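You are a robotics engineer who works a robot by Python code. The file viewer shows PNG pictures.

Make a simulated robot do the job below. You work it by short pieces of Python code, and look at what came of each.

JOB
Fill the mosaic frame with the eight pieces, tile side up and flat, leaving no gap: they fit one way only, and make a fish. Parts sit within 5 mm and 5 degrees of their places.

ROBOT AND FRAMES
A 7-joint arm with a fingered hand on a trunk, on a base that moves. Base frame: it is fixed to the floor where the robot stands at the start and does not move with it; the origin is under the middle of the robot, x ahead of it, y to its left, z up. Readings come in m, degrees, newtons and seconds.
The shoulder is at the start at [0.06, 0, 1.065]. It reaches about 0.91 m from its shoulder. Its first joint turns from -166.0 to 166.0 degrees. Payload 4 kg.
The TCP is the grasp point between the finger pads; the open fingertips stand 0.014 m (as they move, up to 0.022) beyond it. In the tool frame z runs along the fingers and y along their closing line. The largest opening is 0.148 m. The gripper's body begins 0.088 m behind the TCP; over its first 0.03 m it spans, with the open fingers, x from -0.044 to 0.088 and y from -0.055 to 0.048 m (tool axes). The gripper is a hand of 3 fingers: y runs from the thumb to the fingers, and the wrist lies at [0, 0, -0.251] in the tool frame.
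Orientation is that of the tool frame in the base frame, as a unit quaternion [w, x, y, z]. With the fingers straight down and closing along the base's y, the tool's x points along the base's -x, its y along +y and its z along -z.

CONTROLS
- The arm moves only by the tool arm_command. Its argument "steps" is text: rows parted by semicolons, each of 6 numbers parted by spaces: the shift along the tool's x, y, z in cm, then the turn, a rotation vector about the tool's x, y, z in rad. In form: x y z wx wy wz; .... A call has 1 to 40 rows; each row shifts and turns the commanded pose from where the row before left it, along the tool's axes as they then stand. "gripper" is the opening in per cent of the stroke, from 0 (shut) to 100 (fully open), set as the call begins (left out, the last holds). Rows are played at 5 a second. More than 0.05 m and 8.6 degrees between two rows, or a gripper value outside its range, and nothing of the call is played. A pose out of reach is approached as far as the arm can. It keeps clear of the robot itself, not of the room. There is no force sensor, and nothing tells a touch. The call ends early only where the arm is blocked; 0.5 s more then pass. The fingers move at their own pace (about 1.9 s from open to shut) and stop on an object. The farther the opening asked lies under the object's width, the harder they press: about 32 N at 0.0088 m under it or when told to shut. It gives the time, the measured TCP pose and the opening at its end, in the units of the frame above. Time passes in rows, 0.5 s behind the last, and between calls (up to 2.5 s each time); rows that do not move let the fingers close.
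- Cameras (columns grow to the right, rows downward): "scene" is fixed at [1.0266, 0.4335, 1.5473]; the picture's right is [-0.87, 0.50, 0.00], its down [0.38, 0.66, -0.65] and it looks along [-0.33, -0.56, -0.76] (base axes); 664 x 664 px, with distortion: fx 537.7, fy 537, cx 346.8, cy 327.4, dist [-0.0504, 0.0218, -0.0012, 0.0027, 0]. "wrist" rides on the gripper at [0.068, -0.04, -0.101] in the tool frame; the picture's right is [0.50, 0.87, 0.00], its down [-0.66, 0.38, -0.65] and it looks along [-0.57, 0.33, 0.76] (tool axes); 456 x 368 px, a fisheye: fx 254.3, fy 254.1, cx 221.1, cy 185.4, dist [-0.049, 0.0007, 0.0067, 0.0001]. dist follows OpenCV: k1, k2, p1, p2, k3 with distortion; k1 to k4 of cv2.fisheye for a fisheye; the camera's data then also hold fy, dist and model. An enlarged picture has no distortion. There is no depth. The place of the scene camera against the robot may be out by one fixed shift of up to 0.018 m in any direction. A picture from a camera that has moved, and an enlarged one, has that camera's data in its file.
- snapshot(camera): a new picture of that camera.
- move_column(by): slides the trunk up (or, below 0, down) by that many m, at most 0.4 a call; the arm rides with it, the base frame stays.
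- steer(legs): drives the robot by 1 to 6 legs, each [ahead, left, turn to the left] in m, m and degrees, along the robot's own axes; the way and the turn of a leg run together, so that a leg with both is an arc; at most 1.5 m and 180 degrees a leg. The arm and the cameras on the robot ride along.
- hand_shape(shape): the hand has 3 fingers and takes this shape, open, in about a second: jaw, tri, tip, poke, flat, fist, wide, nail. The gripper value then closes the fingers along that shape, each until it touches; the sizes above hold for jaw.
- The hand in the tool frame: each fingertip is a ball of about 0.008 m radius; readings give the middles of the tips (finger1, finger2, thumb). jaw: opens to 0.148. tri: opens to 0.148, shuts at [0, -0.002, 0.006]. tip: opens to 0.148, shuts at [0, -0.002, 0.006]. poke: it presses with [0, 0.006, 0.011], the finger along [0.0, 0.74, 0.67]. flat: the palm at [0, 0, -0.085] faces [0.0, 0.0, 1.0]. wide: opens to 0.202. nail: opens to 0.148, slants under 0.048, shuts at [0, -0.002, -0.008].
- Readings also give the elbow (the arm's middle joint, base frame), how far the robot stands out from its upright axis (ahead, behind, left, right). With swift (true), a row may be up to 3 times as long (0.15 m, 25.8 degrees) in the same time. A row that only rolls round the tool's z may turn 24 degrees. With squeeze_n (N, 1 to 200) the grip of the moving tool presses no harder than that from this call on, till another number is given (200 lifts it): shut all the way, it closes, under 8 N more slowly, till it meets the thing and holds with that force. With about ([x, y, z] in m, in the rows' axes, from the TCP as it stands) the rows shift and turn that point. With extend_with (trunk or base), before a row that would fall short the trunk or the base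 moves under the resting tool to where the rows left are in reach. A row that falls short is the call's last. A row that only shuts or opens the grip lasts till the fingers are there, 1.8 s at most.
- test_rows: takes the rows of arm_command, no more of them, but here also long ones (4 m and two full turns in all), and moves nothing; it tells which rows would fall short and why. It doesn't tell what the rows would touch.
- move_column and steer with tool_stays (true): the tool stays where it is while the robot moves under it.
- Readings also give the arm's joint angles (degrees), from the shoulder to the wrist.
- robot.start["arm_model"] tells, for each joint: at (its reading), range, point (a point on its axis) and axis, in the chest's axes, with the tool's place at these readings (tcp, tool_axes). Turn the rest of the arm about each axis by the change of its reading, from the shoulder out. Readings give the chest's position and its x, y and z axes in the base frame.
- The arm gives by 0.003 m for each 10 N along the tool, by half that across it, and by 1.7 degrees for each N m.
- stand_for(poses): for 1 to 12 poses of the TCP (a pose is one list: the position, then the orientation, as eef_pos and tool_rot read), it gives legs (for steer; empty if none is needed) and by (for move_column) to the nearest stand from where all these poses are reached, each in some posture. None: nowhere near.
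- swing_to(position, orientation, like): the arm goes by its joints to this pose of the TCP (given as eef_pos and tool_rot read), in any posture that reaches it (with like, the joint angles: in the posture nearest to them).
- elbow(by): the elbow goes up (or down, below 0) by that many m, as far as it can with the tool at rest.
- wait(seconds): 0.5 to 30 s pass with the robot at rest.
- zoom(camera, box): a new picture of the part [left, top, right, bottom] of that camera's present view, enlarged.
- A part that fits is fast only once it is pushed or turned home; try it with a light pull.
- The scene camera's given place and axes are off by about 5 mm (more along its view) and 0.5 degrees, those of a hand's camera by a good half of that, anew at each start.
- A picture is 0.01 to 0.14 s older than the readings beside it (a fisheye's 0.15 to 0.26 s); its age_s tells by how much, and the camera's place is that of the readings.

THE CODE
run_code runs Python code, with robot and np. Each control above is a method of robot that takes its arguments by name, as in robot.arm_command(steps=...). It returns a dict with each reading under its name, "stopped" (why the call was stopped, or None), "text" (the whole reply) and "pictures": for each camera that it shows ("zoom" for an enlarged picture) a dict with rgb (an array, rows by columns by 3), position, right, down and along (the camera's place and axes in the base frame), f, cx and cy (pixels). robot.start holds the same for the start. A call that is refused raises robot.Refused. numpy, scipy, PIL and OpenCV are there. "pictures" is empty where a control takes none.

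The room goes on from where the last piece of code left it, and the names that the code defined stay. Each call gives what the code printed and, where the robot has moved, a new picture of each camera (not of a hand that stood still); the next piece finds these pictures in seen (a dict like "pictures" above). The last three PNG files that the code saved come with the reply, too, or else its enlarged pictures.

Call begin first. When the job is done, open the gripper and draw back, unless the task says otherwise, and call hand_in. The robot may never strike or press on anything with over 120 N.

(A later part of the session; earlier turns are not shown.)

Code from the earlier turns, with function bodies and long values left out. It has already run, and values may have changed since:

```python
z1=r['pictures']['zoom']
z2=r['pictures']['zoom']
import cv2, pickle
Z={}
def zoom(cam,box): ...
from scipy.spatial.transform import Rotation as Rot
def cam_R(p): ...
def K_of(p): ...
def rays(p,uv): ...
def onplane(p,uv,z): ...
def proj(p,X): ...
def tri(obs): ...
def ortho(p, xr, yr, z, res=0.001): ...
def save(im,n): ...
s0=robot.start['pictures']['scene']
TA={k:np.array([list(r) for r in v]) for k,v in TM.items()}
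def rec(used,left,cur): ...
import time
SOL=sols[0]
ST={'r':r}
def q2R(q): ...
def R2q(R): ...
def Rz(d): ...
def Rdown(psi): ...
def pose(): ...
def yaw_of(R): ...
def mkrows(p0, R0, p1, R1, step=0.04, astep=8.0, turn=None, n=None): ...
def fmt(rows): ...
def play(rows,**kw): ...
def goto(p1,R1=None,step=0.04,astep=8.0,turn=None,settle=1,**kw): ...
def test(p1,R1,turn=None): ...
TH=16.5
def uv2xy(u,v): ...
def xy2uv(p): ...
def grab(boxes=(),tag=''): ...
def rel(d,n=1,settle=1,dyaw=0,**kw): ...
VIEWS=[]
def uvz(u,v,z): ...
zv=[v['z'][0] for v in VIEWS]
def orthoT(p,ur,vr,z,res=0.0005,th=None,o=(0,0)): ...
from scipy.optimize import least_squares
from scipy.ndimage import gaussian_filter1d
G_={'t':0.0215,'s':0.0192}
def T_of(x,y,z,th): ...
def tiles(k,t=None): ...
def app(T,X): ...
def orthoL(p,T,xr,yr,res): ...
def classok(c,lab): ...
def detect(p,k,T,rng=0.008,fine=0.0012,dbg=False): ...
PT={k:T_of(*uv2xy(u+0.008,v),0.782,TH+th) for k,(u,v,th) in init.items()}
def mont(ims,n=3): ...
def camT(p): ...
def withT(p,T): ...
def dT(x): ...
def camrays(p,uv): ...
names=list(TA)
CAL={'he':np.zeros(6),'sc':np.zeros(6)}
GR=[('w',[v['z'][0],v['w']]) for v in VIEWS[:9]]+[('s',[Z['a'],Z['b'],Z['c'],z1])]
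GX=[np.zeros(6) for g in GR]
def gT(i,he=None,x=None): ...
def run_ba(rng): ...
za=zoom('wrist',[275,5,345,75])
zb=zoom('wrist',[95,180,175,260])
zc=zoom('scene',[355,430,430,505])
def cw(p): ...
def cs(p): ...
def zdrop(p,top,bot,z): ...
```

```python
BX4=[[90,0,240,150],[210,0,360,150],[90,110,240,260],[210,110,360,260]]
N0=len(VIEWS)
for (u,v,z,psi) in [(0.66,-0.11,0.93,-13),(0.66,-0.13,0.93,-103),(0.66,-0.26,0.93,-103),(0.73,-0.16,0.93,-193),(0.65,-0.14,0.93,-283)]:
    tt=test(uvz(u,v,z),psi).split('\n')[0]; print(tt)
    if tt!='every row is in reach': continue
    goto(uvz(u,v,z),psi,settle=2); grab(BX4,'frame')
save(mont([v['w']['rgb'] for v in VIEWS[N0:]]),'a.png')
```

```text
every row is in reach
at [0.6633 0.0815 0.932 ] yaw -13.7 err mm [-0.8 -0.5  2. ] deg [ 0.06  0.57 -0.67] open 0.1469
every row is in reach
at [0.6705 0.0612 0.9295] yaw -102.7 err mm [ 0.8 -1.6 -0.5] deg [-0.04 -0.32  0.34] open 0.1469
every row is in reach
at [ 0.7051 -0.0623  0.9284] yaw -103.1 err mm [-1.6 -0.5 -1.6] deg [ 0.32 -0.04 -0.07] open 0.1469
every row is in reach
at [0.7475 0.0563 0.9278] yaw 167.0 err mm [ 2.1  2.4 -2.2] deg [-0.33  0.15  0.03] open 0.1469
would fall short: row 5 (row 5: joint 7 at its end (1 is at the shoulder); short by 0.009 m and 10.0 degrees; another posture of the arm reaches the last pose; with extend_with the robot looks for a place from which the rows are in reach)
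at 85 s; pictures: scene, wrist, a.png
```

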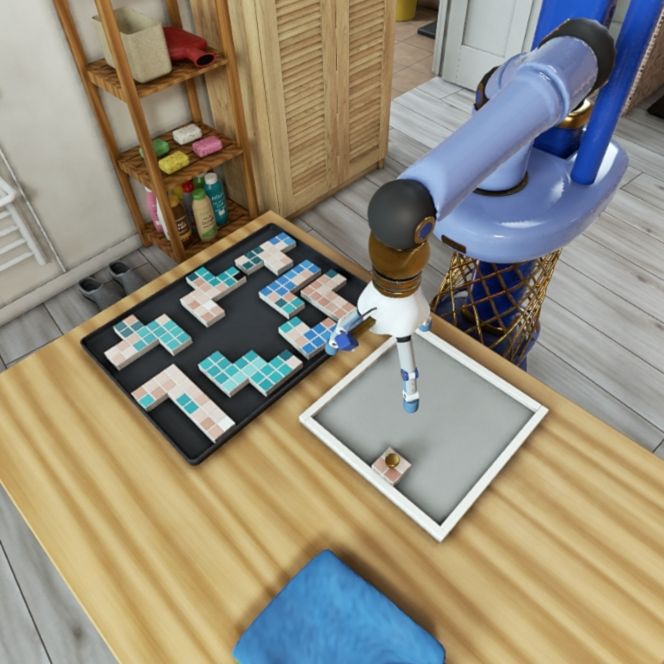

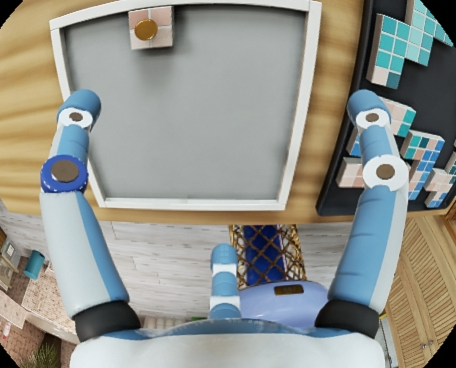

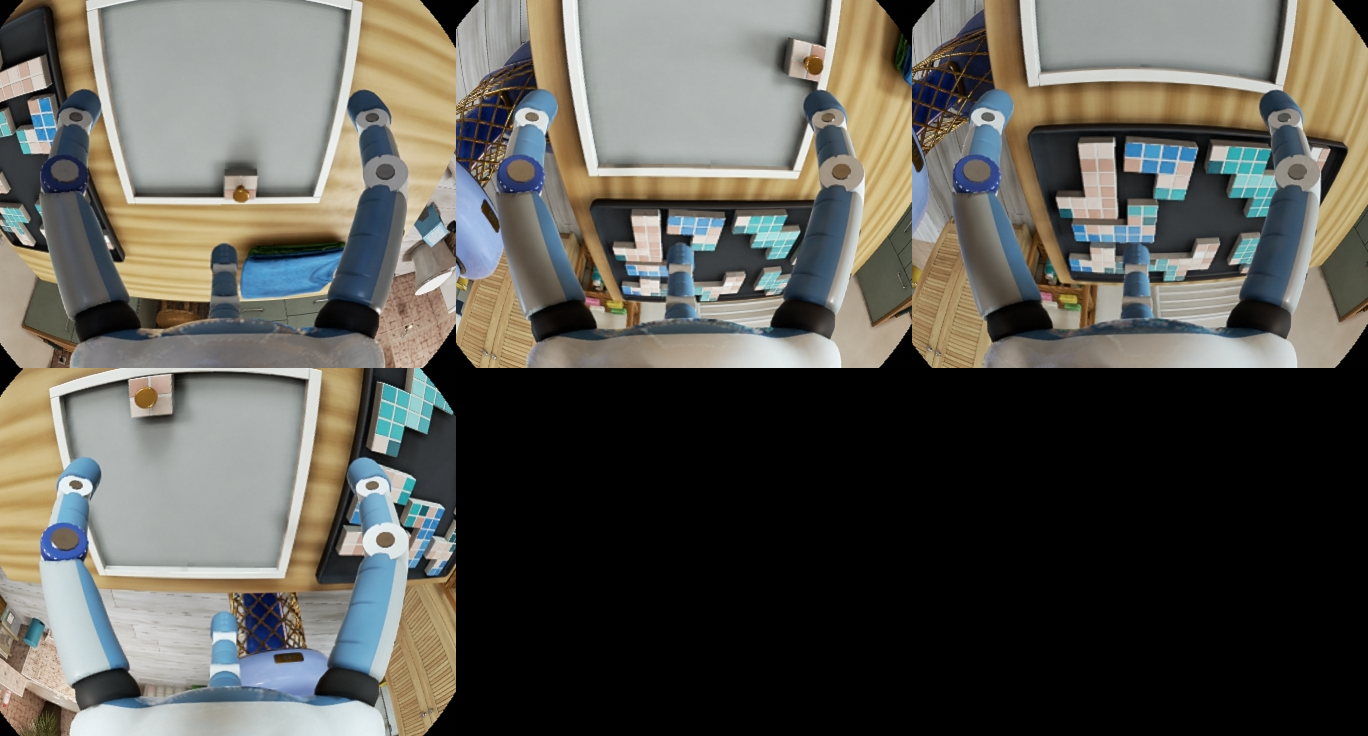

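```python
FR={'T':T_of(*uv2xy(0.688,-0.100),0.779,TH-0.3),'a':0.1315,'b':0.1455}
NRM=[np.array(n,float) for n in [(1,0,0),(-1,0,0),(0,1,0),(0,-1,0)]]
def sample(p,X):
    uv=proj(p,X.reshape(-1,3)).reshape(*X.shape[:-1],2).astype(np.float32); h,w=p['rgb'].shape[:2]
    ok=(uv[...,0]>1)&(uv[...,0]<w-2)&(uv[...,1]>1)&(uv[...,1]<h-2)&(((X-p['position'])@p['along'])>0.005)
    if p.get('model')=='fisheye': ok&=np.hypot(uv[...,0]-p['cx'],uv[...,1]-p['cy'])<225
    return cv2.remap(np.ascontiguousarray(p['rgb']),uv[...,0],uv[...,1],cv2.INTER_CUBIC),ok
def rimdetect(p,rng=0.004,maxg=0.0016):
    T=FR['T']; c=app(np.linalg.inv(T),p['position']); out=[]
    for si,n in enumerate(NRM):
        e=np.array([-n[1],n[0],0])
        for kind in 'ab':
            d0=FR[kind]; sgn=1 if kind=='b' else -1
            if (kind=='b' and c@n>d0-0.003) or (kind=='a' and c@n<d0+0.003): continue
            al=np.arange(-0.126,0.1261,0.0005); ds=np.arange(-rng-0.003,rng+0.00301,0.0001)
            X=al[:,None,None]*e+(d0+sgn*ds)[None,:,None]*n
            im,ok=sample(p,app(T,X)); 
            if not ok.any(): continue
            lab=cv2.cvtColor(im.astype(np.float32)/255,cv2.COLOR_RGB2Lab)
            for i in range(0,len(al)-13,14):
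                if not ok[i:i+14].all(): continue
                x=al[i:i+14].mean()*e+d0*n; dist=np.linalg.norm(x-c); gsd=dist/p['f']/(c[2]/dist)
                if gsd>maxg or c[2]/dist<0.45: continue
                pr=im[i:i+14,:,2].astype(float).mean(0); g=-gaussian_filter1d(pr,max(2,gsd/0.0001*0.5),order=1); g[:30]=0;g[-30:]=0
                j=g.argmax()
                if j<=30 or j>=len(g)-31: continue
                li=lab[i:i+14,j-28:j-12].mean((0,1)); lo=lab[i:i+14,j+12:j+28].mean((0,1))
                if li[0]<55 or np.hypot(*li[1:])>13 or li[2]<-5: continue
                if kind=='b' and (lo[2]<li[2]+10): continue
                if kind=='a' and (np.hypot(*lo[1:])>10 or lo[0]>li[0]-10): continue
                if im[i:i+14,j-25:j+25,2].astype(float).std(0).max()>22: continue
                dj=0.5*(g[j-1]-g[j+1])/(g[j-1]-2*g[j]+g[j+1]-1e-9)
                x=x+sgn*(ds[j]+dj*0.0001)*n
                out.append(dict(si=si,kind=kind,uv=proj(p,app(T,x))[0],off=sgn*ds[j],gsd=gsd,x=x))
    return out
GR=[('w',v['z']+[v['w']]) for v in VIEWS]+[('s',[Z['a'],Z['b'],Z['c'],z1,z2,zc])]
GX=GX[:9]+[np.zeros(6) for v in VIEWS[9:]]+[GX[-1]]
GR[10][1].extend([za,zb])
for i in range(6,len(GR)):
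    o=sum([rimdetect(withT(p,gT(i)),0.007) for p in GR[i][1]],[])
    print(i,{(si,kd):(len(l),round(1000*np.median(l),1)) for si in range(4) for kd in 'ab' for l in [[x['off'] for x in o if x['si']==si and x['kind']==kd]] if l})
```

```text
6 {(1, 'b'): (9, np.float64(-2.6))}
7 {(1, 'b'): (48, np.float64(-1.0))}
8 {(0, 'b'): (9, np.float64(-2.8)), (1, 'b'): (34, np.float64(-1.8)), (3, 'b'): (36, np.float64(6.1))}
9 {(0, 'b'): (13, np.float64(-0.1)), (3, 'b'): (48, np.float64(6.1))}
10 {(0, 'b'): (22, np.float64(-2.6)), (1, 'b'): (50, np.float64(-0.6)), (3, 'a'): (24, np.float64(6.8))}
11 {(0, 'b'): (39, np.float64(-2.9)), (3, 'b'): (58, np.float64(3.3))}
12 {(0, 'b'): (24, np.float64(0.4)), (1, 'b'): (53, np.float64(-2.2)), (3, 'b'): (1, np.float64(6.9))}
13 {(0, 'b'): (9, np.float64(-1.8)), (1, 'b'): (9, np.float64(-2.1))}
14 {(0, 'b'): (12, np.float64(-1.1)), (1, 'b'): (40, np.float64(-1.3))}
15 {(0, 'a'): (65, np.float64(0.8)), (1, 'b'): (34, np.float64(-2.9))}
at 85 s; pictures: none, as the robot has not moved
```

```python
FR['T']=T_of(*uv2xy(0.688,-0.1075),0.779,TH-0.3); FR['b']=0.1445
def ang(T): return np.degrees(np.arctan2(T[1,0],T[0,0]))
RHO=0.001
def rimres(Tf,a,b,o,d,si,isb):
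    Ti=np.linalg.inv(Tf); oo=app(Ti,o); dd=d@Ti[:3,:3].T; X=oo+dd*(-oo[:,2]/dd[:,2])[:,None]; n=np.array(NRM)[si]
    sgn=np.where(isb,1,-1); tn=np.maximum(sgn*(dd*n).sum(1)/-dd[:,2],0); bias=RHO*(1+tn-np.sqrt(1+tn*tn))
    return (X*n).sum(1)+sgn*bias-np.where(isb,b,a)
def rob(e): return np.sign(e)*np.sqrt(2*np.log1p(e*e/2)+1e-18)
def run_ba2(rng,rr):
    obs=[];ro=[]
    for i,(kind,ps) in enumerate(GR):
        T=gT(i)
        for p in ps:
            pc=withT(p,T)
            for o in rimdetect(pc,rr): ro.append((i,o['si'],o['kind']=='b',camrays(p,o['uv'])[0],0.00025+0.35*o['gsd']))
            for k in names:
                cen=app(PT[k],tiles(k)[1]).mean(0); d=cen-T[:3,3]; dist=np.linalg.norm(d); cs_=-d[2]/dist
                gsd=dist/p['f']/cs_
                if gsd>0.0018 or cs_<0.5: continue
                oo=detect(pc,k,PT[k],rng=rng)
                if len(oo)<3: continue
                for o in oo: obs.append((i,names.index(k),o['ij'],camrays(p,o['uv'])[0],(0.00015+0.25*gsd)*(1.6 if o['c'] in 'pW' else 1)))
    gi,ki,ij,D,sg=[np.array([o[n] for o in obs]) for n in range(5)]
    rgi,rsi,rb,rD,rsg=[np.array([o[n] for o in ro]) for n in range(5)]
    x0=np.r_[G_['t'],PT['A'][2,3],CAL['he'],np.concatenate([[*PT[k][:2,3],np.radians(ang(PT[k]))] for k in names]),FR['T'][:3,3],np.radians(ang(FR['T'])),FR['a'],FR['b'],np.concatenate(GX)]
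    def f(x,full=False):
        t,z=x[:2];he=x[2:8];pp=x[8:32].reshape(8,3);fr=x[32:38];gx=x[38:].reshape(-1,6)
        Ts=np.array([gT(i,he,gx[i]) for i in range(len(GR))])
        d=np.einsum('nij,nj->ni',Ts[gi,:3,:3],D);o=Ts[gi,:3,3];X=o+d*((z-o[:,2])/d[:,2])[:,None]
        lx=-(ij[:,0]+.5)*t;ly=-(ij[:,1]+.5)*t;c=np.cos(pp[ki,2]);s=np.sin(pp[ki,2])
        e=np.c_[X[:,0]-(pp[ki,0]+c*lx-s*ly),X[:,1]-(pp[ki,1]+s*lx+c*ly)]
        er=rimres(T_of(*fr[:3],np.degrees(fr[3])),fr[4],fr[5],Ts[rgi,:3,3],np.einsum('nij,nj->ni',Ts[rgi,:3,:3],rD),rsi,rb)
        if full: return e,er
        pr=[he/np.r_[[0.004]*3,[0.007]*3]]+[gx[i]/(np.r_[[0.0008]*3,[0.0025]*3] if GR[i][0]=='w' else np.r_[[0.015]*3,[0.012]*3]) for i in range(len(GR))]
        return np.r_[rob((e/sg[:,None]).ravel()),rob(er/rsg),np.concatenate(pr)]
    res=least_squares(f,x0,x_scale=0.001,max_nfev=40); x=res.x
    G_['t']=x[0];CAL['he']=x[2:8]
    for n,k in enumerate(names): PT[k]=T_of(x[8+3*n],x[9+3*n],x[1],np.degrees(x[10+3*n]))
    FR['T']=T_of(*x[32:35],np.degrees(x[35]));FR['a'],FR['b']=x[36:38]
    for i in range(len(GR)): GX[i]=x[38+6*i:44+6*i]
    CAL['sc']=GX[-1].copy()
    e,er=f(x,True); e=np.linalg.norm(e,axis=1)*1000; er=np.abs(er)*1000
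    print('n',len(obs),len(ro),'med err',np.median(e).round(2),np.median(er).round(2),'pitch',2*x[0],'z',x[1],'he',(x[2:5]*1000).round(1),np.degrees(x[5:8]).round(2))
    print('frame',xy2uv(x[32:34]),x[34],np.degrees(x[35])-TH,x[36:38])
    return [(i,(gi==i).sum(),np.median(e[gi==i]).round(2) if (gi==i).any() else None,(rgi==i).sum(),np.median(er[rgi==i]).round(2) if (rgi==i).any() else None,(GX[i][:3]*1000).round(1),np.degrees(GX[i][3:]).round(2)) for i in range(len(GR))]
t0=time.time()
run_ba2(0.004,0.005); run_ba2(0.002,0.003); 
for l in run_ba2(0,0.002): print(*l)
print(time.time()-t0)
```

```text
n 878 1217 med err 0.31 0.1 pitch 0.04383734257459339 z 0.7783782377311419 he [-1.5 -2.9 -3.5] [-0.19 -0.16  0.05]
frame [ 0.68816925 -0.10820935] 0.7764184174214468 -0.29763328618950524 [0.13248001 0.14551368]
n 902 1225 med err 0.31 0.1 pitch 0.0438512998440205 z 0.7783050599663043 he [-1.5 -3.  -3.5] [-0.19 -0.16  0.07]
frame [ 0.68818649 -0.10815988] 0.7763372492235577 -0.30500074235531116 [0.13253751 0.14555692]
n 952 1231 med err 0.32 0.1 pitch 0.04382750002431613 z 0.7782901110910581 he [-1.5 -3.  -3.5] [-0.2  -0.16  0.06]
frame [ 0.6881304  -0.10821282] 0.7763846742825032 -0.2966761445737802 [0.13247949 0.14549445]
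0 81 0.31 0 None [ 0.4 -0.8  0.7] [ 0.   -0.04  0.01]
1 93 0.4 0 None [0.2 0.3 0.3] [-0.12  0.03  0.08]
2 79 0.3 0 None [ 0.3  0.8 -0.2] [0.14 0.08 0.04]
3 81 0.42 0 None [-0.   0.8 -0.6] [-0.12 -0.03 -0.03]
4 107 0.34 0 None [-0.1  0.3  0.5] [-0.06  0.18 -0.17]
5 74 0.42 17 0.18 [-0.6 -0.4  0.1] [-0.01  0.23 -0.32]
6 37 0.36 72 0.12 [0.3 0.9 0.5] [-0.11  0.08  0.08]
7 0 None 101 0.11 [-0.1 -0.3  0. ] [ 0.01  0.03 -0.07]
8 0 None 80 0.07 [ 0.5 -0.  -0.4] [-0.07 -0.03  0.24]
9 0 None 66 0.12 [ 0.1 -0.5 -0.6] [ 0.1  -0.05  0.13]
10 0 None 136 0.14 [-0.3 -1.  -0.3] [ 0.04 -0.02  0.04]
11 0 None 155 0.09 [-1.2  0.6 -0.9] [-0.1  -0.21  0.11]
12 50 0.3 123 0.09 [ 0.4 -0.6  0.6] [ 0.1  -0.11 -0.11]
13 82 0.25 103 0.12 [ 0.8  0.1 -0.5] [ 0.18 -0.14  0.02]
14 0 None 155 0.05 [-0.6 -0.2  0.6] [-0.01 -0.03 -0.06]
15 268 0.29 223 0.09 [-4.4  9.8  8.2] [ 0.25 -0.14  0.37]
78.64681482315063
at 85 s; pictures: none, as the robot has not moved
```

```python
def toolT(): p,R=pose(); T=np.eye(4);T[:3,:3]=R;T[:3,3]=p; return T
TC0=[np.linalg.inv(np.block([[v['pose'][1],v['pose'][0][:,None]],[np.zeros((1,3)),np.ones((1,1))]]))@camT(v['w']) for v in VIEWS]
print(np.round([T[:3,3]*1000 for T in TC0],1).T); 
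TCn=np.eye(4); TCn[:3,3]=np.mean([T[:3,3] for T in TC0],0); TCn[:3,:3]=Rot.from_matrix([T[:3,:3] for T in TC0]).mean().as_matrix()
print(TCn, np.degrees([Rot.from_matrix(TCn[:3,:3].T@T[:3,:3]).as_rotvec() for T in TC0]).std(0))
print('cam in tool',(TCn@dT(CAL['he']))[:3,3])
goto(uvz(0.66,-0.2,0.90),-73,gripper=42,settle=8)
print(ST['r']['fingertips'],ST['r']['opening'])
def drawballs(p,C,rad=0.008,col=(255,0,0)):
    im=p['rgb'].copy()
    for c in C:
        d=c-p['position']; L=np.linalg.norm(d); d/=L; e1=np.cross(d,[0.3,0.2,1]);e1/=np.linalg.norm(e1);e2=np.cross(d,e1)
        a=np.linspace(0,2*np.pi,40); pts=proj(p,c+rad/np.sqrt(1-(rad/L)**2)*(np.outer(np.cos(a),e1)+np.outer(np.sin(a),e2)))
        cv2.polylines(im,[np.round(pts*16).astype(np.int32)],True,col,1,cv2.LINE_AA,4)
    return im
zw=zoom('wrist',[110,90,340,320])
a=drawballs(withT(zw,TCn@dT(CAL['he'])),np.array(ST['r']['fingertips']))
uv=proj(cs(s0),pose()[0]+[0,0,0.04])[0]
zs=zoom('scene',[int(uv[0]-60),int(uv[1]-60),int(uv[0]+60),int(uv[1]+60)])
b=drawballs(cs(zs),app(toolT(),np.array(ST['r']['fingertips'])))
save(mont([cv2.resize(a,(912,912),interpolation=cv2.INTER_CUBIC),b],2),'a.png')
```

```text
[[  68.1   69.4   70.1   70.1   68.3   66.9   67.5   67.1   68.6   69.3
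    68.1   69.8   69.8   68.2   68.1]
 [ -39.3  -39.   -38.5  -40.   -41.6  -40.3  -41.3  -39.9  -39.3  -38.3
   -38.5  -38.7  -40.1  -40.4  -39.3]
 [-101.1 -102.3 -101.4 -100.7 -101.9 -103.3 -101.8 -102.7 -101.9 -102.2
  -104.1 -100.9 -101.6 -101.7 -103.5]]
[[ 5.00468640e-01 -6.55538126e-01 -5.65509422e-01  6.86238609e-02]
 [ 8.65754662e-01  3.78886615e-01  3.26976756e-01 -3.96250331e-02]
 [-8.17792582e-05 -6.53234030e-01  7.57156057e-01 -1.02072051e-01]
 [ 0.00000000e+00  0.00000000e+00  0.00000000e+00  1.00000000e+00]] [0.08070949 0.08411318 0.08206656]
cam in tool [ 0.07182898 -0.04319286 -0.10276168]
at [ 0.6888 -0.0062  0.9013] yaw -72.8 err mm [-0.8 -1.9  1.3] deg [-0.07 -0.09  0.25] open 0.0619
[[0.0343, 0.019, 0.0064], [-0.034, 0.0191, 0.0059], [-0.0007, -0.0386, 0.0056]] 0.0619
at 90 s; pictures: scene, wrist, a.png
```

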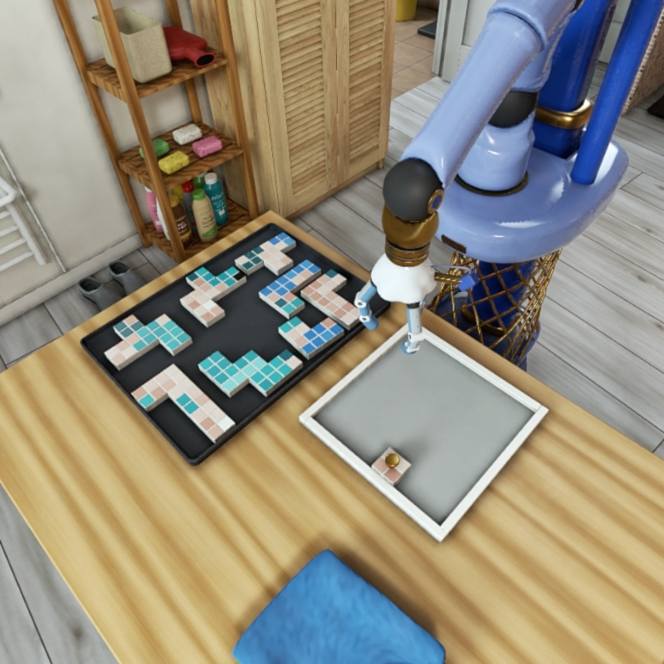

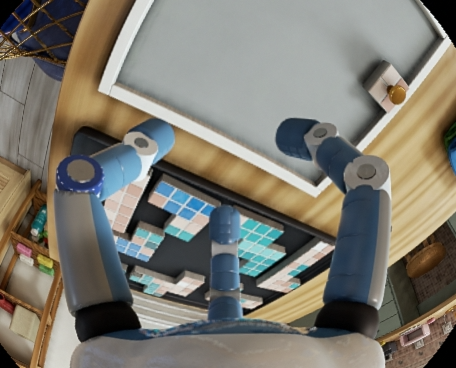

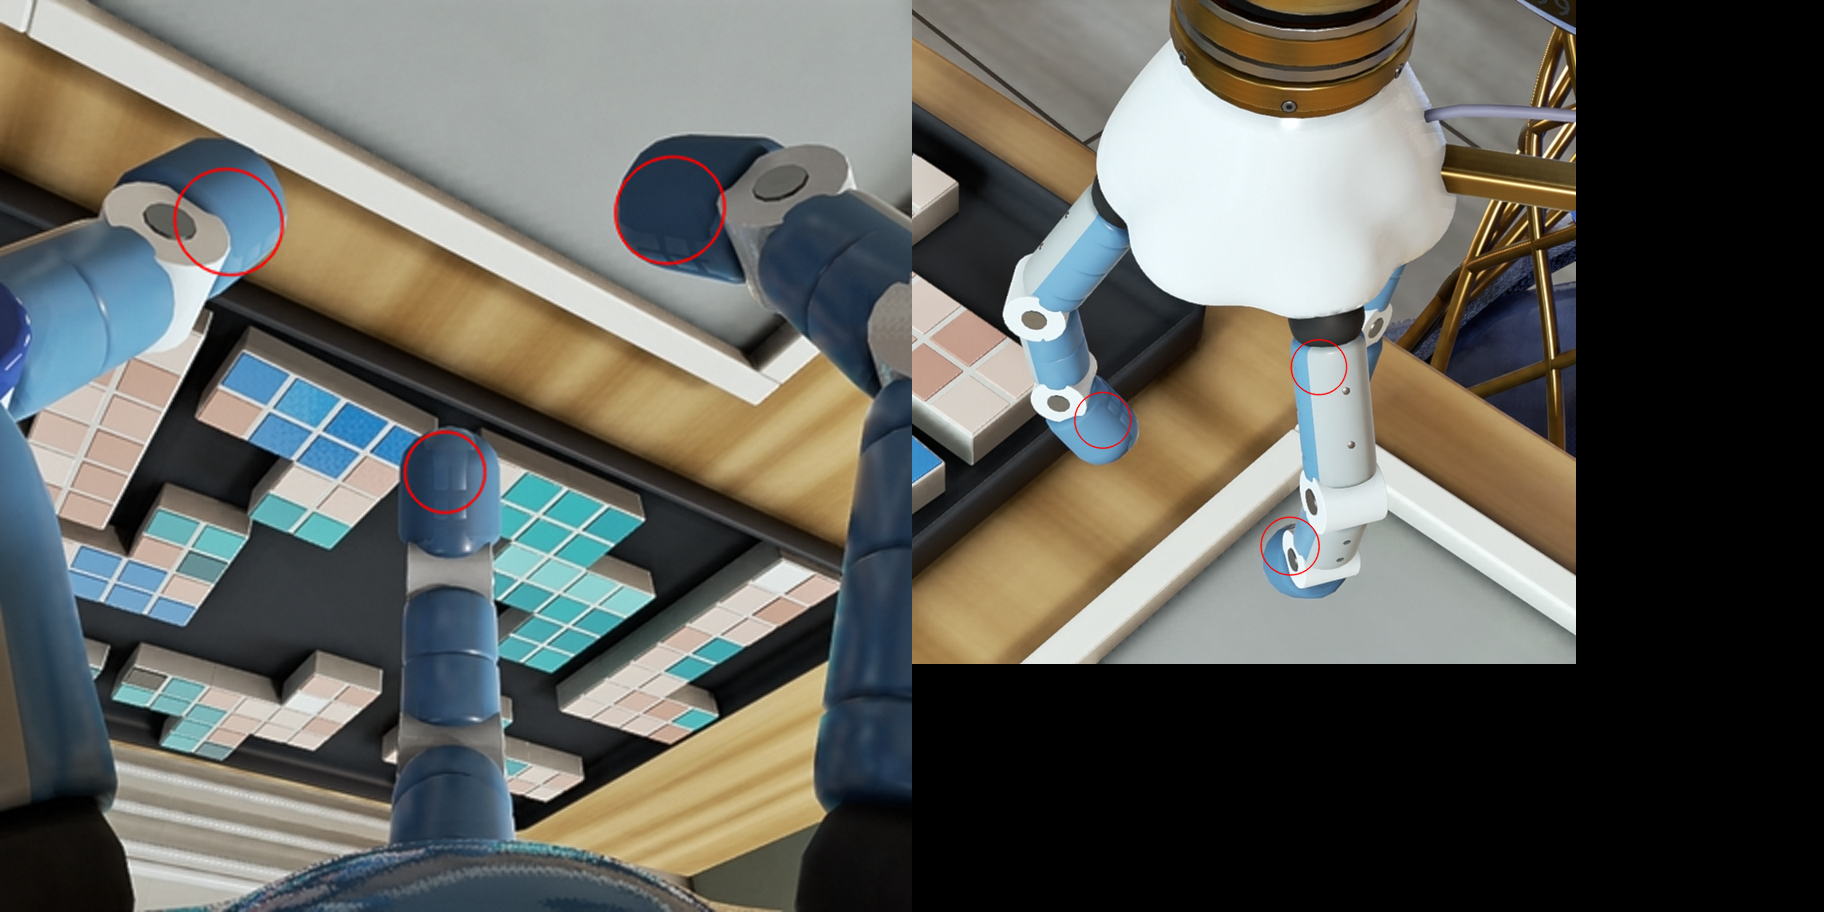

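```python
TC=TCn@dT(CAL['he'])
def fingerplane(p,uv,xoff=0.0095):
    q=withT(p,TC); d=rays(q,uv)[0]; o=q['position']; return (o+d*(xoff-o[0])/d[0]).round(4)
print('distal joint',fingerplane(zw,(85,109)),'mid joint',fingerplane(seen['wrist'],(80,172)))
# thumb's plane, seen from the side
def sideview(p):
    q=withT(p,TC); T=np.eye(4); T[:3,:3]=np.array([[0,0,-1],[0,-1,0],[-1,0,0.]]).T
    im,ok=orthoL(q,T,(-0.025,0.06),(0.0,0.1),0.0002); 
    for y in range(0,500,50): cv2.line(im,(y,0),(y,im.shape[0]),(255,255,0),1)
    for x in range(0,425,50): cv2.line(im,(0,x),(500,x),(255,255,0),1)
    return im
ims=[]
for g in (42,60,80):
    r=play([np.zeros(6)]*10,gripper=g); print(r['opening'],r['fingertips'])
    ims.append(sideview(zoom('wrist',[30,70,200,240])))
save(mont(ims),'a.png')
```

```text
distal joint [ 0.0095 -0.046  -0.0143] mid joint [ 0.0095 -0.0613 -0.0442]
0.0619 [[0.0343, 0.019, 0.0064], [-0.034, 0.0191, 0.0059], [-0.0007, -0.0386, 0.0056]]
0.0877 [[0.0451, 0.0266, 0.0058], [-0.0447, 0.0258, 0.0065], [0.0004, -0.0518, 0.0063]]
0.1169 [[0.0582, 0.0335, 0.0057], [-0.0585, 0.0339, 0.0059], [0.0, -0.0674, 0.0066]]
at 98 s; pictures: scene, wrist, a.png
```

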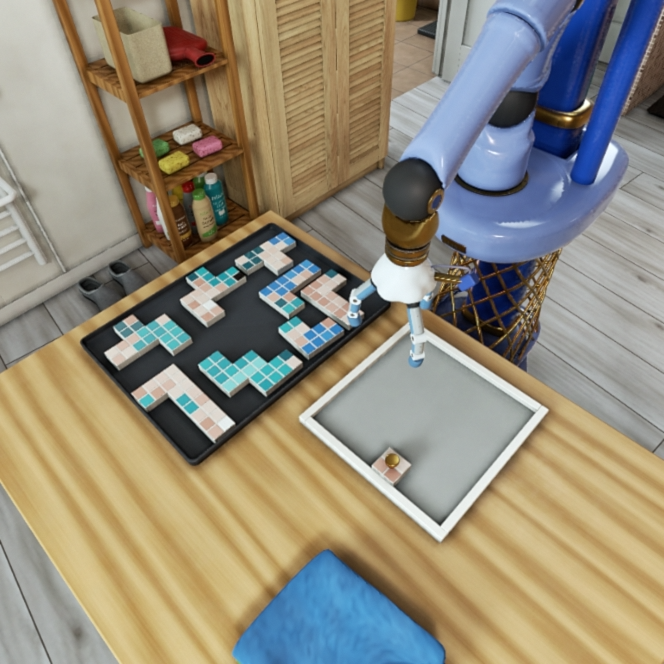

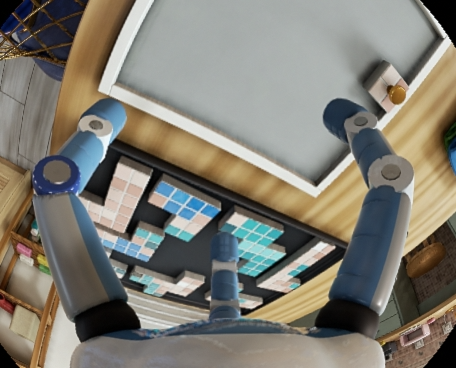

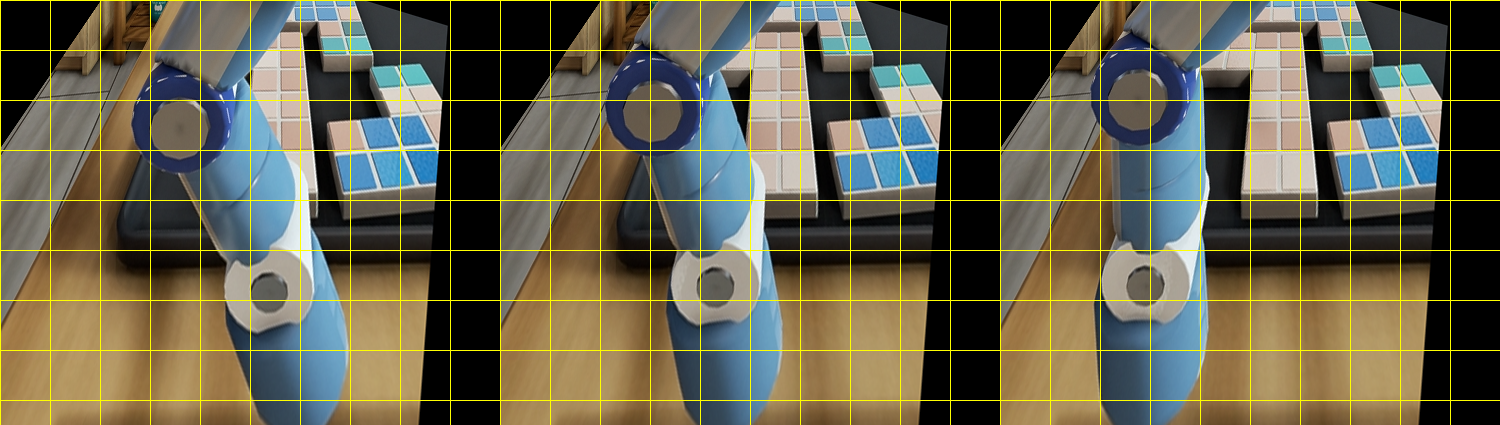

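```python
def cells(k): return [tuple(x) for x in np.argwhere(TA[k][::2,::2]!='.')]
def edges(k):
    cs_=set(cells(k)); P=2*G_['t']; E=[]
    for (i,j) in cs_:
        c=np.array([-(i+.5)*P,-(j+.5)*P,0])
        for (di,dj) in [(-1,0),(1,0),(0,-1),(0,1)]:
            if (i+di,j+dj) not in cs_: n=np.array([-di,-dj,0.]); E.append((c+n*P/2,n))
    return E
sil=[];bot=[]
for i in range(6):
    p=withT(GR[i][1][0],gT(i))
    for k in names:
        oo=detect(p,k,PT[k],rng=0)
        if len(oo)<8: continue
        T=PT[k]@T_of(*np.median([o['loc']-o['x'] for o in oo],0),0)
        c=app(np.linalg.inv(T),p['position'])
        for m,n in edges(k):
            e=np.array([-n[1],n[0],0]); tn=(m-c)@n/c[2]; dist=np.linalg.norm(m-c)
            if dist>0.30: continue
            ds=np.arange(-0.004,0.022,0.0001); X=m+np.arange(-0.008,0.008,0.0005)[:,None,None]*e+ds[None,:,None]*n
            im,ok=sample(p,app(T,X))
            if not ok.all(): continue
            pr=im.astype(float).mean((0,2)); g=-gaussian_filter1d(pr,2,order=1)
            if tn>0.03:
                j=g[:60].argmax()
                if pr[j+20]<80 and g[j]>3: sil.append((tn,ds[j]))
            elif tn<-0.4:
                j=70+g[70:].argmax()
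                if g[j]>1.5 and j<250: bot.append((tn,(ds[j]+0.0007)/(-tn-(ds[j]+0.0007)/c[2])))
sil=np.array(sil);bot=np.array(bot)
for lo,hi in [(0,0.2),(0.2,0.5),(0.5,2)]:
    s_=sil[(sil[:,0]>lo)&(sil[:,0]<=hi)]; print(lo,hi,len(s_),np.median(s_[:,1])*1000)
print(np.sort(bot[:,1]*1000).round(1))
ims=[orthoT(withT(GR[i][1][0],gT(i)),(0.49,0.80),(-0.70,-0.28),0.772,0.0007) for i in (0,1,5)]
save(mont(ims),'a.png')
```

```text
0 0.2 13 -0.40000000000000624
0.2 0.5 27 -0.40000000000000624
0.5 2 22 -0.6000000000000059
[14.3 14.4 14.6 14.8 14.8 14.9 14.9 15.  15.  15.  15.1 15.1 15.2 15.2
 15.3 15.5 15.5 15.7 25.  25.1]
at 98 s; pictures: a.png
```

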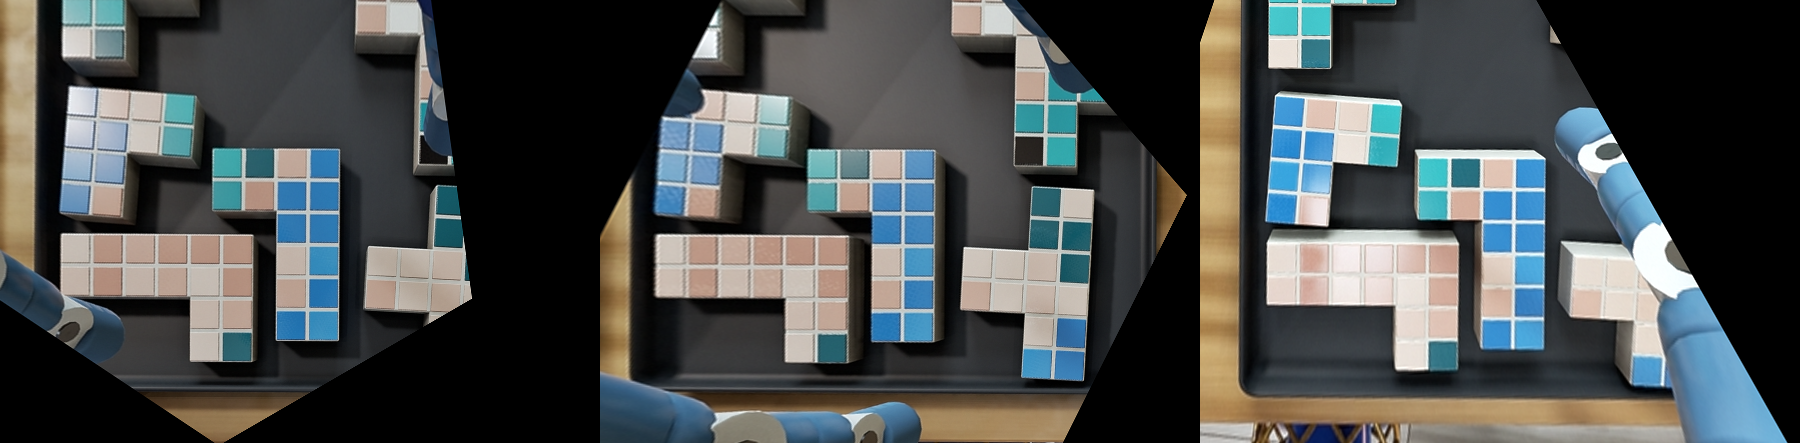

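```python
P_=2*G_['t']; GAP=0.0005; RB=0.0083
def sdf(k,X):
    # distance outside the piece (local xy)
    X=np.asarray(X)[...,:2]; d=np.full(X.shape[:-1],9.)
    for (i,j) in cells(k):
        q=np.abs(X-np.array([-(i+.5)*P_,-(j+.5)*P_]))-P_/2
        d=np.minimum(d,np.linalg.norm(np.maximum(q,0),axis=-1)+np.minimum(q.max(-1),0))
    return d+GAP
def com(k): return np.mean([[-(i+.5)*P_,-(j+.5)*P_] for i,j in cells(k)],0)
def faces(k):
    E=edges(k); F=[]
    for n in NRM:
        e=np.array([-n[1],n[0]]); es=sorted([(round(float(m@n),5),float(m[:2]@e)) for m,nn in E if np.allclose(nn,n)])
        cur=None
        for d,s in es:
            if cur and cur[0]==d and abs(s-P_/2-cur[2])<1e-4: cur[2]=s+P_/2
            else: cur=[d,s-P_/2,s+P_/2]; F.append((n[:2],e,cur))
    return F
def contactpts(k,marg=0.007):
    pts=[];nr=[];mg=[]
    for n,e,(d,s0,s1) in faces(k):
        for s in np.arange(s0+marg,s1-marg+1e-6,0.0008):
            x=n*(d-GAP+RB)+e*s
            if sdf(k,x)>RB-1e-5:
                # margin to convex corners only
                m=min([abs(s-se) for se,sg in ((s0,-1),(s1,1)) if sdf(k,n*(d+0.01)+e*(se+sg*0.01))>0.004]+[0.03])
                pts.append(x);nr.append(n);mg.append(m)
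    return np.array(pts),np.array(nr),np.array(mg)
from scipy.spatial import cKDTree
R60=Rz(60)[:2,:2]
GS={}
for k in names:
    pts,nr,mg=contactpts(k); tr=cKDTree(pts); n=len(pts)
    I,J=np.meshgrid(np.arange(n),np.arange(n),indexing='ij');I=I.ravel();J=J.ravel()
    P3=pts[I]+(pts[J]-pts[I])@R60.T; d,K=tr.query(P3); ok=(d<0.00045)&(I<J)&(I<K)
    I,J,K=I[ok],J[ok],K[ok]; idx=np.c_[I,J,K]; Q=pts[idx]; c=Q.mean(1); rv=Q-c[:,None]; r=np.linalg.norm(rv,axis=2); ud=rv/r[...,None]; r=r.mean(1)
    N=nr[idx]; a=np.degrees(np.arccos(np.clip((ud*N).sum(2),-1,1)))
    free=np.min([sdf(k,Q+ud*s) for s in (0.003,0.006)],axis=(0,2))>RB+0.001
    nsum=np.abs(N.sum(1)); bar=(nsum.sum(1)<1.01)&((np.abs(N[:,:,0]).sum(1)==3)|(np.abs(N[:,:,1]).sum(1)==3))
    opp=(nsum.sum(1)<1.01)
    cm=-((com(k)-c)[:,None,:]*ud).sum(2).min(1); cmarg=r/2-cm   # margin of the centre of mass inside the triangle
    ok=free&(r>0.02)&(r<0.074)&(a.max(1)<66)&opp
    GS[k]=[dict(k=k,c=c[i],r=r[i],Q=Q[i],ud=ud[i],N=N[i],a=a[i],bar=bar[i],cmarg=cmarg[i],dcom=np.linalg.norm(com(k)-c[i]),mg=mg[idx[i]].min()) for i in np.nonzero(ok)[0]]
    print(k,len(GS[k]),sum(g['bar'] for g in GS[k]),sum(g['cmarg']>0.005 for g in GS[k]))
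def place_T(k,off=(0,0)):
    q,r_,c_=SOL[k]; nr_,nc_=TA[k].shape[0]//2,TA[k].shape[1]//2
    R=Rz(90*q); cor=np.array([[0,0,0],[-nr_*P_,-nc_*P_,0]])@R.T
    tl=np.array([(3-r_)*P_,(3-c_)*P_]); o=tl-cor[:,:2].max(0)+np.array(off)
    return T_of(o[0],o[1],0,90*q)
GRID=np.full((6,6),'o')
for k in names:
    for x in app(place_T(k),[[-(i+.5)*P_,-(j+.5)*P_,0] for i,j in cells(k)]): GRID[int(3-x[0]/P_),int(3-x[1]/P_)]=k
print(GRID)
TRAY=dict(u=(0.536,1.003),v=(-0.668,-0.318))
def analyse(g):
    k=g['k']; Q3=np.c_[g['Q'],np.zeros(3)]; U3=np.c_[g['ud'],np.zeros(3)]
    W=np.concatenate([app(PT[k],Q3+U3*s) for s in (0.002,0.007)])
    g['tray']={j:float(sdf(j,app(np.linalg.inv(PT[j]),W)).min()) for j in names if j!=k}
    uv=W@Rz(TH-0.3); 
    g['tray']['rim']=float(min(uv[:,0].min()-TRAY['u'][0],TRAY['u'][1]-uv[:,0].max(),uv[:,1].min()-TRAY['v'][0],TRAY['v'][1]-uv[:,1].max()))
    T=place_T(k); W=np.concatenate([app(T,Q3+U3*s) for s in (0.001,0.005)])
    g['fr']={j:float(sdf(j,app(np.linalg.inv(place_T(j)),W)).min()) for j in names if j!=k}
    g['fr']['rim']=float(FR['a']-np.abs(W[:,:2]).max())
    q=np.abs(W[:,:2]-[2.5*P_,0.5*P_])-P_/2; g['fr']['o']=float((np.linalg.norm(np.maximum(q,0),axis=1)+np.minimum(q.max(1),0)).min())
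    g['fr']['knob']=float(np.linalg.norm(W[:,:2]-[2.5*P_,0.5*P_],axis=1).min())
print([xy2uv(app(PT['B'],x)).round(4) for x in ([0,0,0],[0,-4*P_,0])],(app(PT['B'],[0,0,0])@Rz(TH-0.3)),(app(PT['D'],[-3*P_,-2*P_,0])@Rz(TH-0.3)))
save(orthoT(cs(z1),(0.5,1.04),(-0.70,-0.28),0.771,0.0005,th=TH-0.3),'b.png')
```

```text
B 258 154 16
A 137 12 97
H 56 0 0
C 130 11 89
G 62 0 62
E 158 47 9
F 148 46 9
D 120 12 120
[['C' 'C' 'o' 'F' 'F' 'F']
 ['B' 'C' 'C' 'H' 'A' 'F']
 ['B' 'C' 'H' 'H' 'A' 'A']
 ['B' 'H' 'H' 'A' 'A' 'D']
 ['B' 'B' 'E' 'G' 'D' 'D']
 ['E' 'E' 'E' 'G' 'G' 'D']]
[array([ 1.0004, -0.3194]), array([ 0.9991, -0.4947])] [ 1.00205193 -0.31417736  0.77829011] [ 0.5377962  -0.61654407  0.77829011]
at 98 s; pictures: b.png
```

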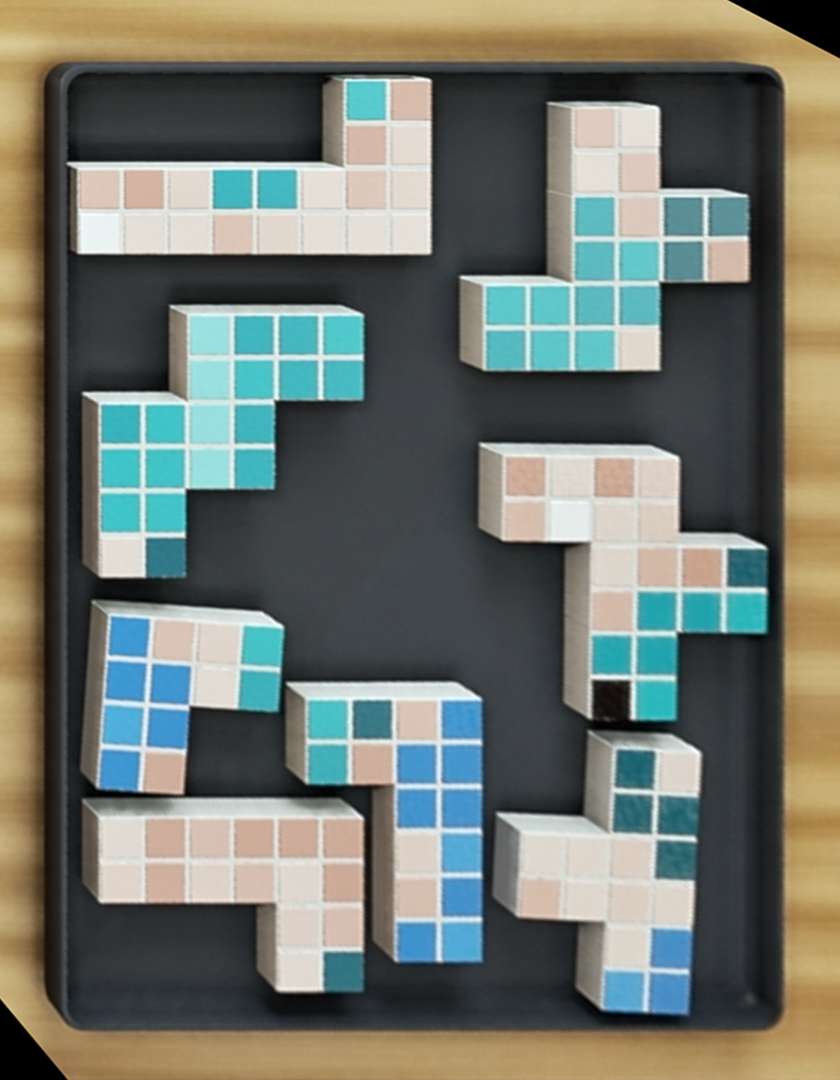

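```python
TRAY=dict(u=(0.533,1.004),v=(-0.676,-0.315))
def drawg(k,gs,sc=2200):
    im=np.full((int(0.19*sc),int(0.23*sc),3),40,np.uint8)
    f=lambda x:(int((0.025-x[1])*sc),int((0.025-x[0])*sc))
    for i,j in cells(k): cv2.rectangle(im,f((-i*P_,-j*P_)),f((-(i+1)*P_,-(j+1)*P_)),(170,170,170),-1)
    cv2.circle(im,f(com(k)),5,(0,0,0),-1)
    rs=np.random.RandomState(1)
    for n,g in gs:
        col=tuple(int(x) for x in cv2.cvtColor(np.uint8([[[rs.randint(180),255,255]]]),cv2.COLOR_HSV2RGB)[0,0])
        cv2.polylines(im,[np.array([f(q) for q in g['Q']])],True,col,1,cv2.LINE_AA)
        for q in g['Q']: cv2.circle(im,f(q),int(RB*sc),col,1,cv2.LINE_AA)
        cv2.putText(im,str(n),f(g['c']),0,0.5,col,2)
    cv2.putText(im,k,(5,20),0,0.7,(255,255,255),2)
    return im
ims=[]
for k in names:
    for g in GS[k]: analyse(g)
    sel=[]
    for n in np.argsort([g['dcom']-0.5*min(g['mg'],0.014) for g in GS[k]]):
        g=GS[k][n]
        if all(np.linalg.norm(g['Q'][:,None]-h['Q'][None],axis=2).min(1).max()>0.012 for _,h in sel): sel.append((n,g))
    sel=sel[:7]; ims.append(drawg(k,sel))
    for n,g in sel: print(k,n,'r %.1f'%(g['r']*1000),'ang',g['a'].round(0),'bar' if g['bar'] else '   ','cm %.0f dcom %.0f mg %.0f'%(g['cmarg']*1000,g['dcom']*1000,g['mg']*1000),'tray',{j:round(v*1000) for j,v in g['tray'].items() if v<0.013},'frame',{j:round(v*1000) for j,v in g['fr'].items() if v<(0.011 if j!='knob' else 0.035)})
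save(mont(ims,4),'a.png')
```

```text
B 22 r 39.7 ang [60. 60.  0.] bar cm 4 dcom 18 mg 30 tray {} frame {'H': -9, 'C': -3, 'rim': -12}
B 82 r 39.7 ang [ 0. 60. 60.] bar cm 10 dcom 19 mg 30 tray {} frame {'H': -12, 'rim': -9}
B 46 r 39.7 ang [ 0. 60. 60.] bar cm 0 dcom 22 mg 28 tray {} frame {'H': -12, 'rim': -9}
B 112 r 39.7 ang [ 0. 60. 60.] bar cm -0 dcom 22 mg 30 tray {} frame {'H': 0, 'C': 1, 'rim': -9}
B 69 r 39.7 ang [60. 60.  0.] bar cm -7 dcom 30 mg 30 tray {} frame {'H': -10, 'C': -10, 'rim': -12}
B 142 r 39.7 ang [ 0. 60. 60.] bar cm -10 dcom 31 mg 30 tray {} frame {'C': -11, 'rim': -9}
B 227 r 42.1 ang [36.  6. 66.]     cm -20 dcom 41 mg 22 tray {} frame {'H': -9, 'E': -12, 'rim': -11}
A 67 r 66.3 ang [26.  4. 56.]     cm 26 dcom 9 mg 13 tray {} frame {'H': -10, 'G': -1, 'D': 0, 'rim': -12}
A 136 r 39.6 ang [ 0. 60. 60.] bar cm 11 dcom 11 mg 27 tray {} frame {'H': -12, 'F': -10, 'D': -10}
A 89 r 63.1 ang [19. 11. 49.]     cm 21 dcom 13 mg 20 tray {} frame {'H': -11, 'D': -11, 'rim': -12}
A 106 r 60.9 ang [12. 18. 42.]     cm 17 dcom 16 mg 17 tray {} frame {'H': -8, 'D': -12, 'rim': -12}
A 24 r 41.5 ang [35. 64.  4.]     cm 4 dcom 18 mg 24 tray {} frame {'H': -12, 'F': -9, 'D': -11}
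A 14 r 69.2 ang [ 0. 30. 60.]     cm 21 dcom 19 mg 8 tray {'rim': 1} frame {'H': -11, 'F': -8, 'D': -10}
A 74 r 36.4 ang [19. 11. 49.]     cm -13 dcom 31 mg 30 tray {} frame {'H': -11, 'G': 3, 'D': -9}
H 1 r 36.4 ang [11. 19. 49.]     cm -15 dcom 34 mg 30 tray {'rim': -5} frame {'A': -9, 'C': -11}
H 54 r 36.4 ang [19. 11. 49.]     cm -15 dcom 34 mg 30 tray {} frame {'B': 3, 'A': -9, 'C': -11, 'E': -3}
H 17 r 39.8 ang [ 0. 30. 60.]     cm -16 dcom 36 mg 26 tray {'rim': -4} frame {'A': -12, 'C': -10}
H 37 r 40.0 ang [31.  1. 61.]     cm -16 dcom 36 mg 26 tray {} frame {'B': -11, 'A': -12, 'C': -10, 'E': 10}
C 74 r 66.4 ang [26. 56.  4.]     cm 26 dcom 9 mg 13 tray {'rim': 6} frame {'B': -10, 'H': -12, 'rim': -11}
C 108 r 39.5 ang [30. 60.  0.]     cm 11 dcom 11 mg 27 tray {} frame {'B': -12, 'H': -10, 'o': -10, 'knob': 12}
C 49 r 63.1 ang [19. 49. 11.]     cm 21 dcom 13 mg 20 tray {'rim': 6} frame {'B': -11, 'H': -12, 'rim': -12}
C 32 r 60.9 ang [11. 42. 18.]     cm 17 dcom 17 mg 17 tray {'rim': 6} frame {'B': -8, 'H': -12, 'rim': -12}
C 7 r 41.6 ang [35.  5. 65.]     cm 4 dcom 18 mg 24 tray {} frame {'B': -12, 'H': -9, 'o': -12, 'knob': 11}
C 1 r 69.3 ang [61. 30.  0.]     cm 21 dcom 19 mg 8 tray {'D': 5} frame {'B': 8, 'H': -7, 'rim': -11, 'o': -10, 'knob': 14}
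C 62 r 36.4 ang [19. 49. 11.]     cm -12 dcom 31 mg 30 tray {} frame {'B': -11, 'rim': -12, 'o': -9, 'knob': 16}
G 0 r 42.4 ang [36.  6. 66.]     cm 14 dcom 10 mg 22 tray {'rim': -2} frame {'E': -11, 'D': -9, 'rim': -12}
G 61 r 42.3 ang [ 6. 36. 66.]     cm 14 dcom 10 mg 22 tray {'H': 4, 'rim': -4} frame {'E': -12, 'D': -9, 'rim': -11}
G 45 r 38.1 ang [ 4. 26. 56.]     cm 13 dcom 12 mg 29 tray {'H': 5, 'rim': -3} frame {'E': -12, 'D': -10, 'rim': -11}
G 18 r 37.8 ang [25.  5. 55.]     cm 13 dcom 12 mg 30 tray {'H': 13, 'rim': -3} frame {'E': -3, 'D': -10, 'rim': -12}
E 113 r 39.7 ang [ 0. 60. 60.] bar cm 9 dcom 21 mg 20 tray {'F': 4, 'D': 7} frame {'B': -10, 'rim': -9}
E 0 r 42.1 ang [ 6. 66. 36.]     cm -0 dcom 22 mg 22 tray {'F': 5, 'D': 6} frame {'B': -9, 'G': -12, 'rim': -11}
E 128 r 39.7 ang [ 0. 60. 60.] bar cm -1 dcom 24 mg 30 tray {'F': 0, 'D': 6} frame {'B': -12, 'rim': -9}
E 18 r 37.9 ang [ 5. 55. 25.]     cm -5 dcom 26 mg 29 tray {'F': 4} frame {'B': -10, 'G': -12, 'rim': -11}
E 62 r 40.7 ang [32. 62.  2.]     cm -3 dcom 28 mg 25 tray {'F': 4} frame {'B': -10, 'G': -12, 'rim': -12}
E 41 r 36.6 ang [20. 50. 10.]     cm -6 dcom 28 mg 30 tray {'F': 3} frame {'B': -11, 'G': -2, 'rim': -12}
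E 143 r 39.7 ang [ 0. 60. 60.] bar cm -11 dcom 32 mg 18 tray {'F': 0, 'D': 10} frame {'B': -8, 'rim': -9}
F 2 r 39.7 ang [60. 60.  0.] bar cm 9 dcom 21 mg 21 tray {'G': 0, 'E': 4} frame {'A': -11, 'rim': -9}
F 107 r 42.3 ang [36. 66.  6.]     cm 0 dcom 21 mg 22 tray {'E': 1} frame {'A': -9, 'rim': -12}
F 39 r 39.7 ang [60. 60.  0.] bar cm -1 dcom 24 mg 30 tray {'G': 0, 'E': 4} frame {'A': -12, 'rim': -9}
F 79 r 37.8 ang [25. 55.  5.]     cm -5 dcom 26 mg 29 tray {'E': 1} frame {'A': -10, 'rim': -12}
F 13 r 40.8 ang [ 3. 63. 33.]     cm -3 dcom 28 mg 25 tray {'E': 1} frame {'A': -10, 'rim': -12}
F 38 r 37.0 ang [ 8. 52. 22.]     cm -6 dcom 29 mg 30 tray {'E': 1} frame {'A': -10, 'rim': -12}
F 74 r 39.7 ang [60. 60.  0.] bar cm -12 dcom 32 mg 18 tray {'G': 1, 'E': 11} frame {'A': -8, 'H': 9, 'rim': -9}
D 114 r 39.6 ang [60. 60.  0.] bar cm 19 dcom 1 mg 30 tray {} frame {'A': -10, 'G': -10, 'rim': -12}
D 27 r 62.3 ang [16. 14. 47.]     cm 19 dcom 14 mg 17 tray {'C': 0, 'E': 4} frame {'A': -12, 'G': -12, 'rim': -10}
D 98 r 62.9 ang [18. 48. 12.]     cm 19 dcom 14 mg 14 tray {'E': 4, 'rim': -9} frame {'G': -12, 'rim': -12}
D 82 r 60.8 ang [11. 41. 19.]     cm 18 dcom 15 mg 16 tray {'E': 4, 'rim': -9} frame {'G': -12, 'rim': -12}
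D 45 r 60.3 ang [ 9. 22. 38.]     cm 17 dcom 15 mg 14 tray {'C': -1, 'E': 3} frame {'A': -12, 'G': -11, 'rim': -11}
at 98 s; pictures: none, as the robot has not moved
```

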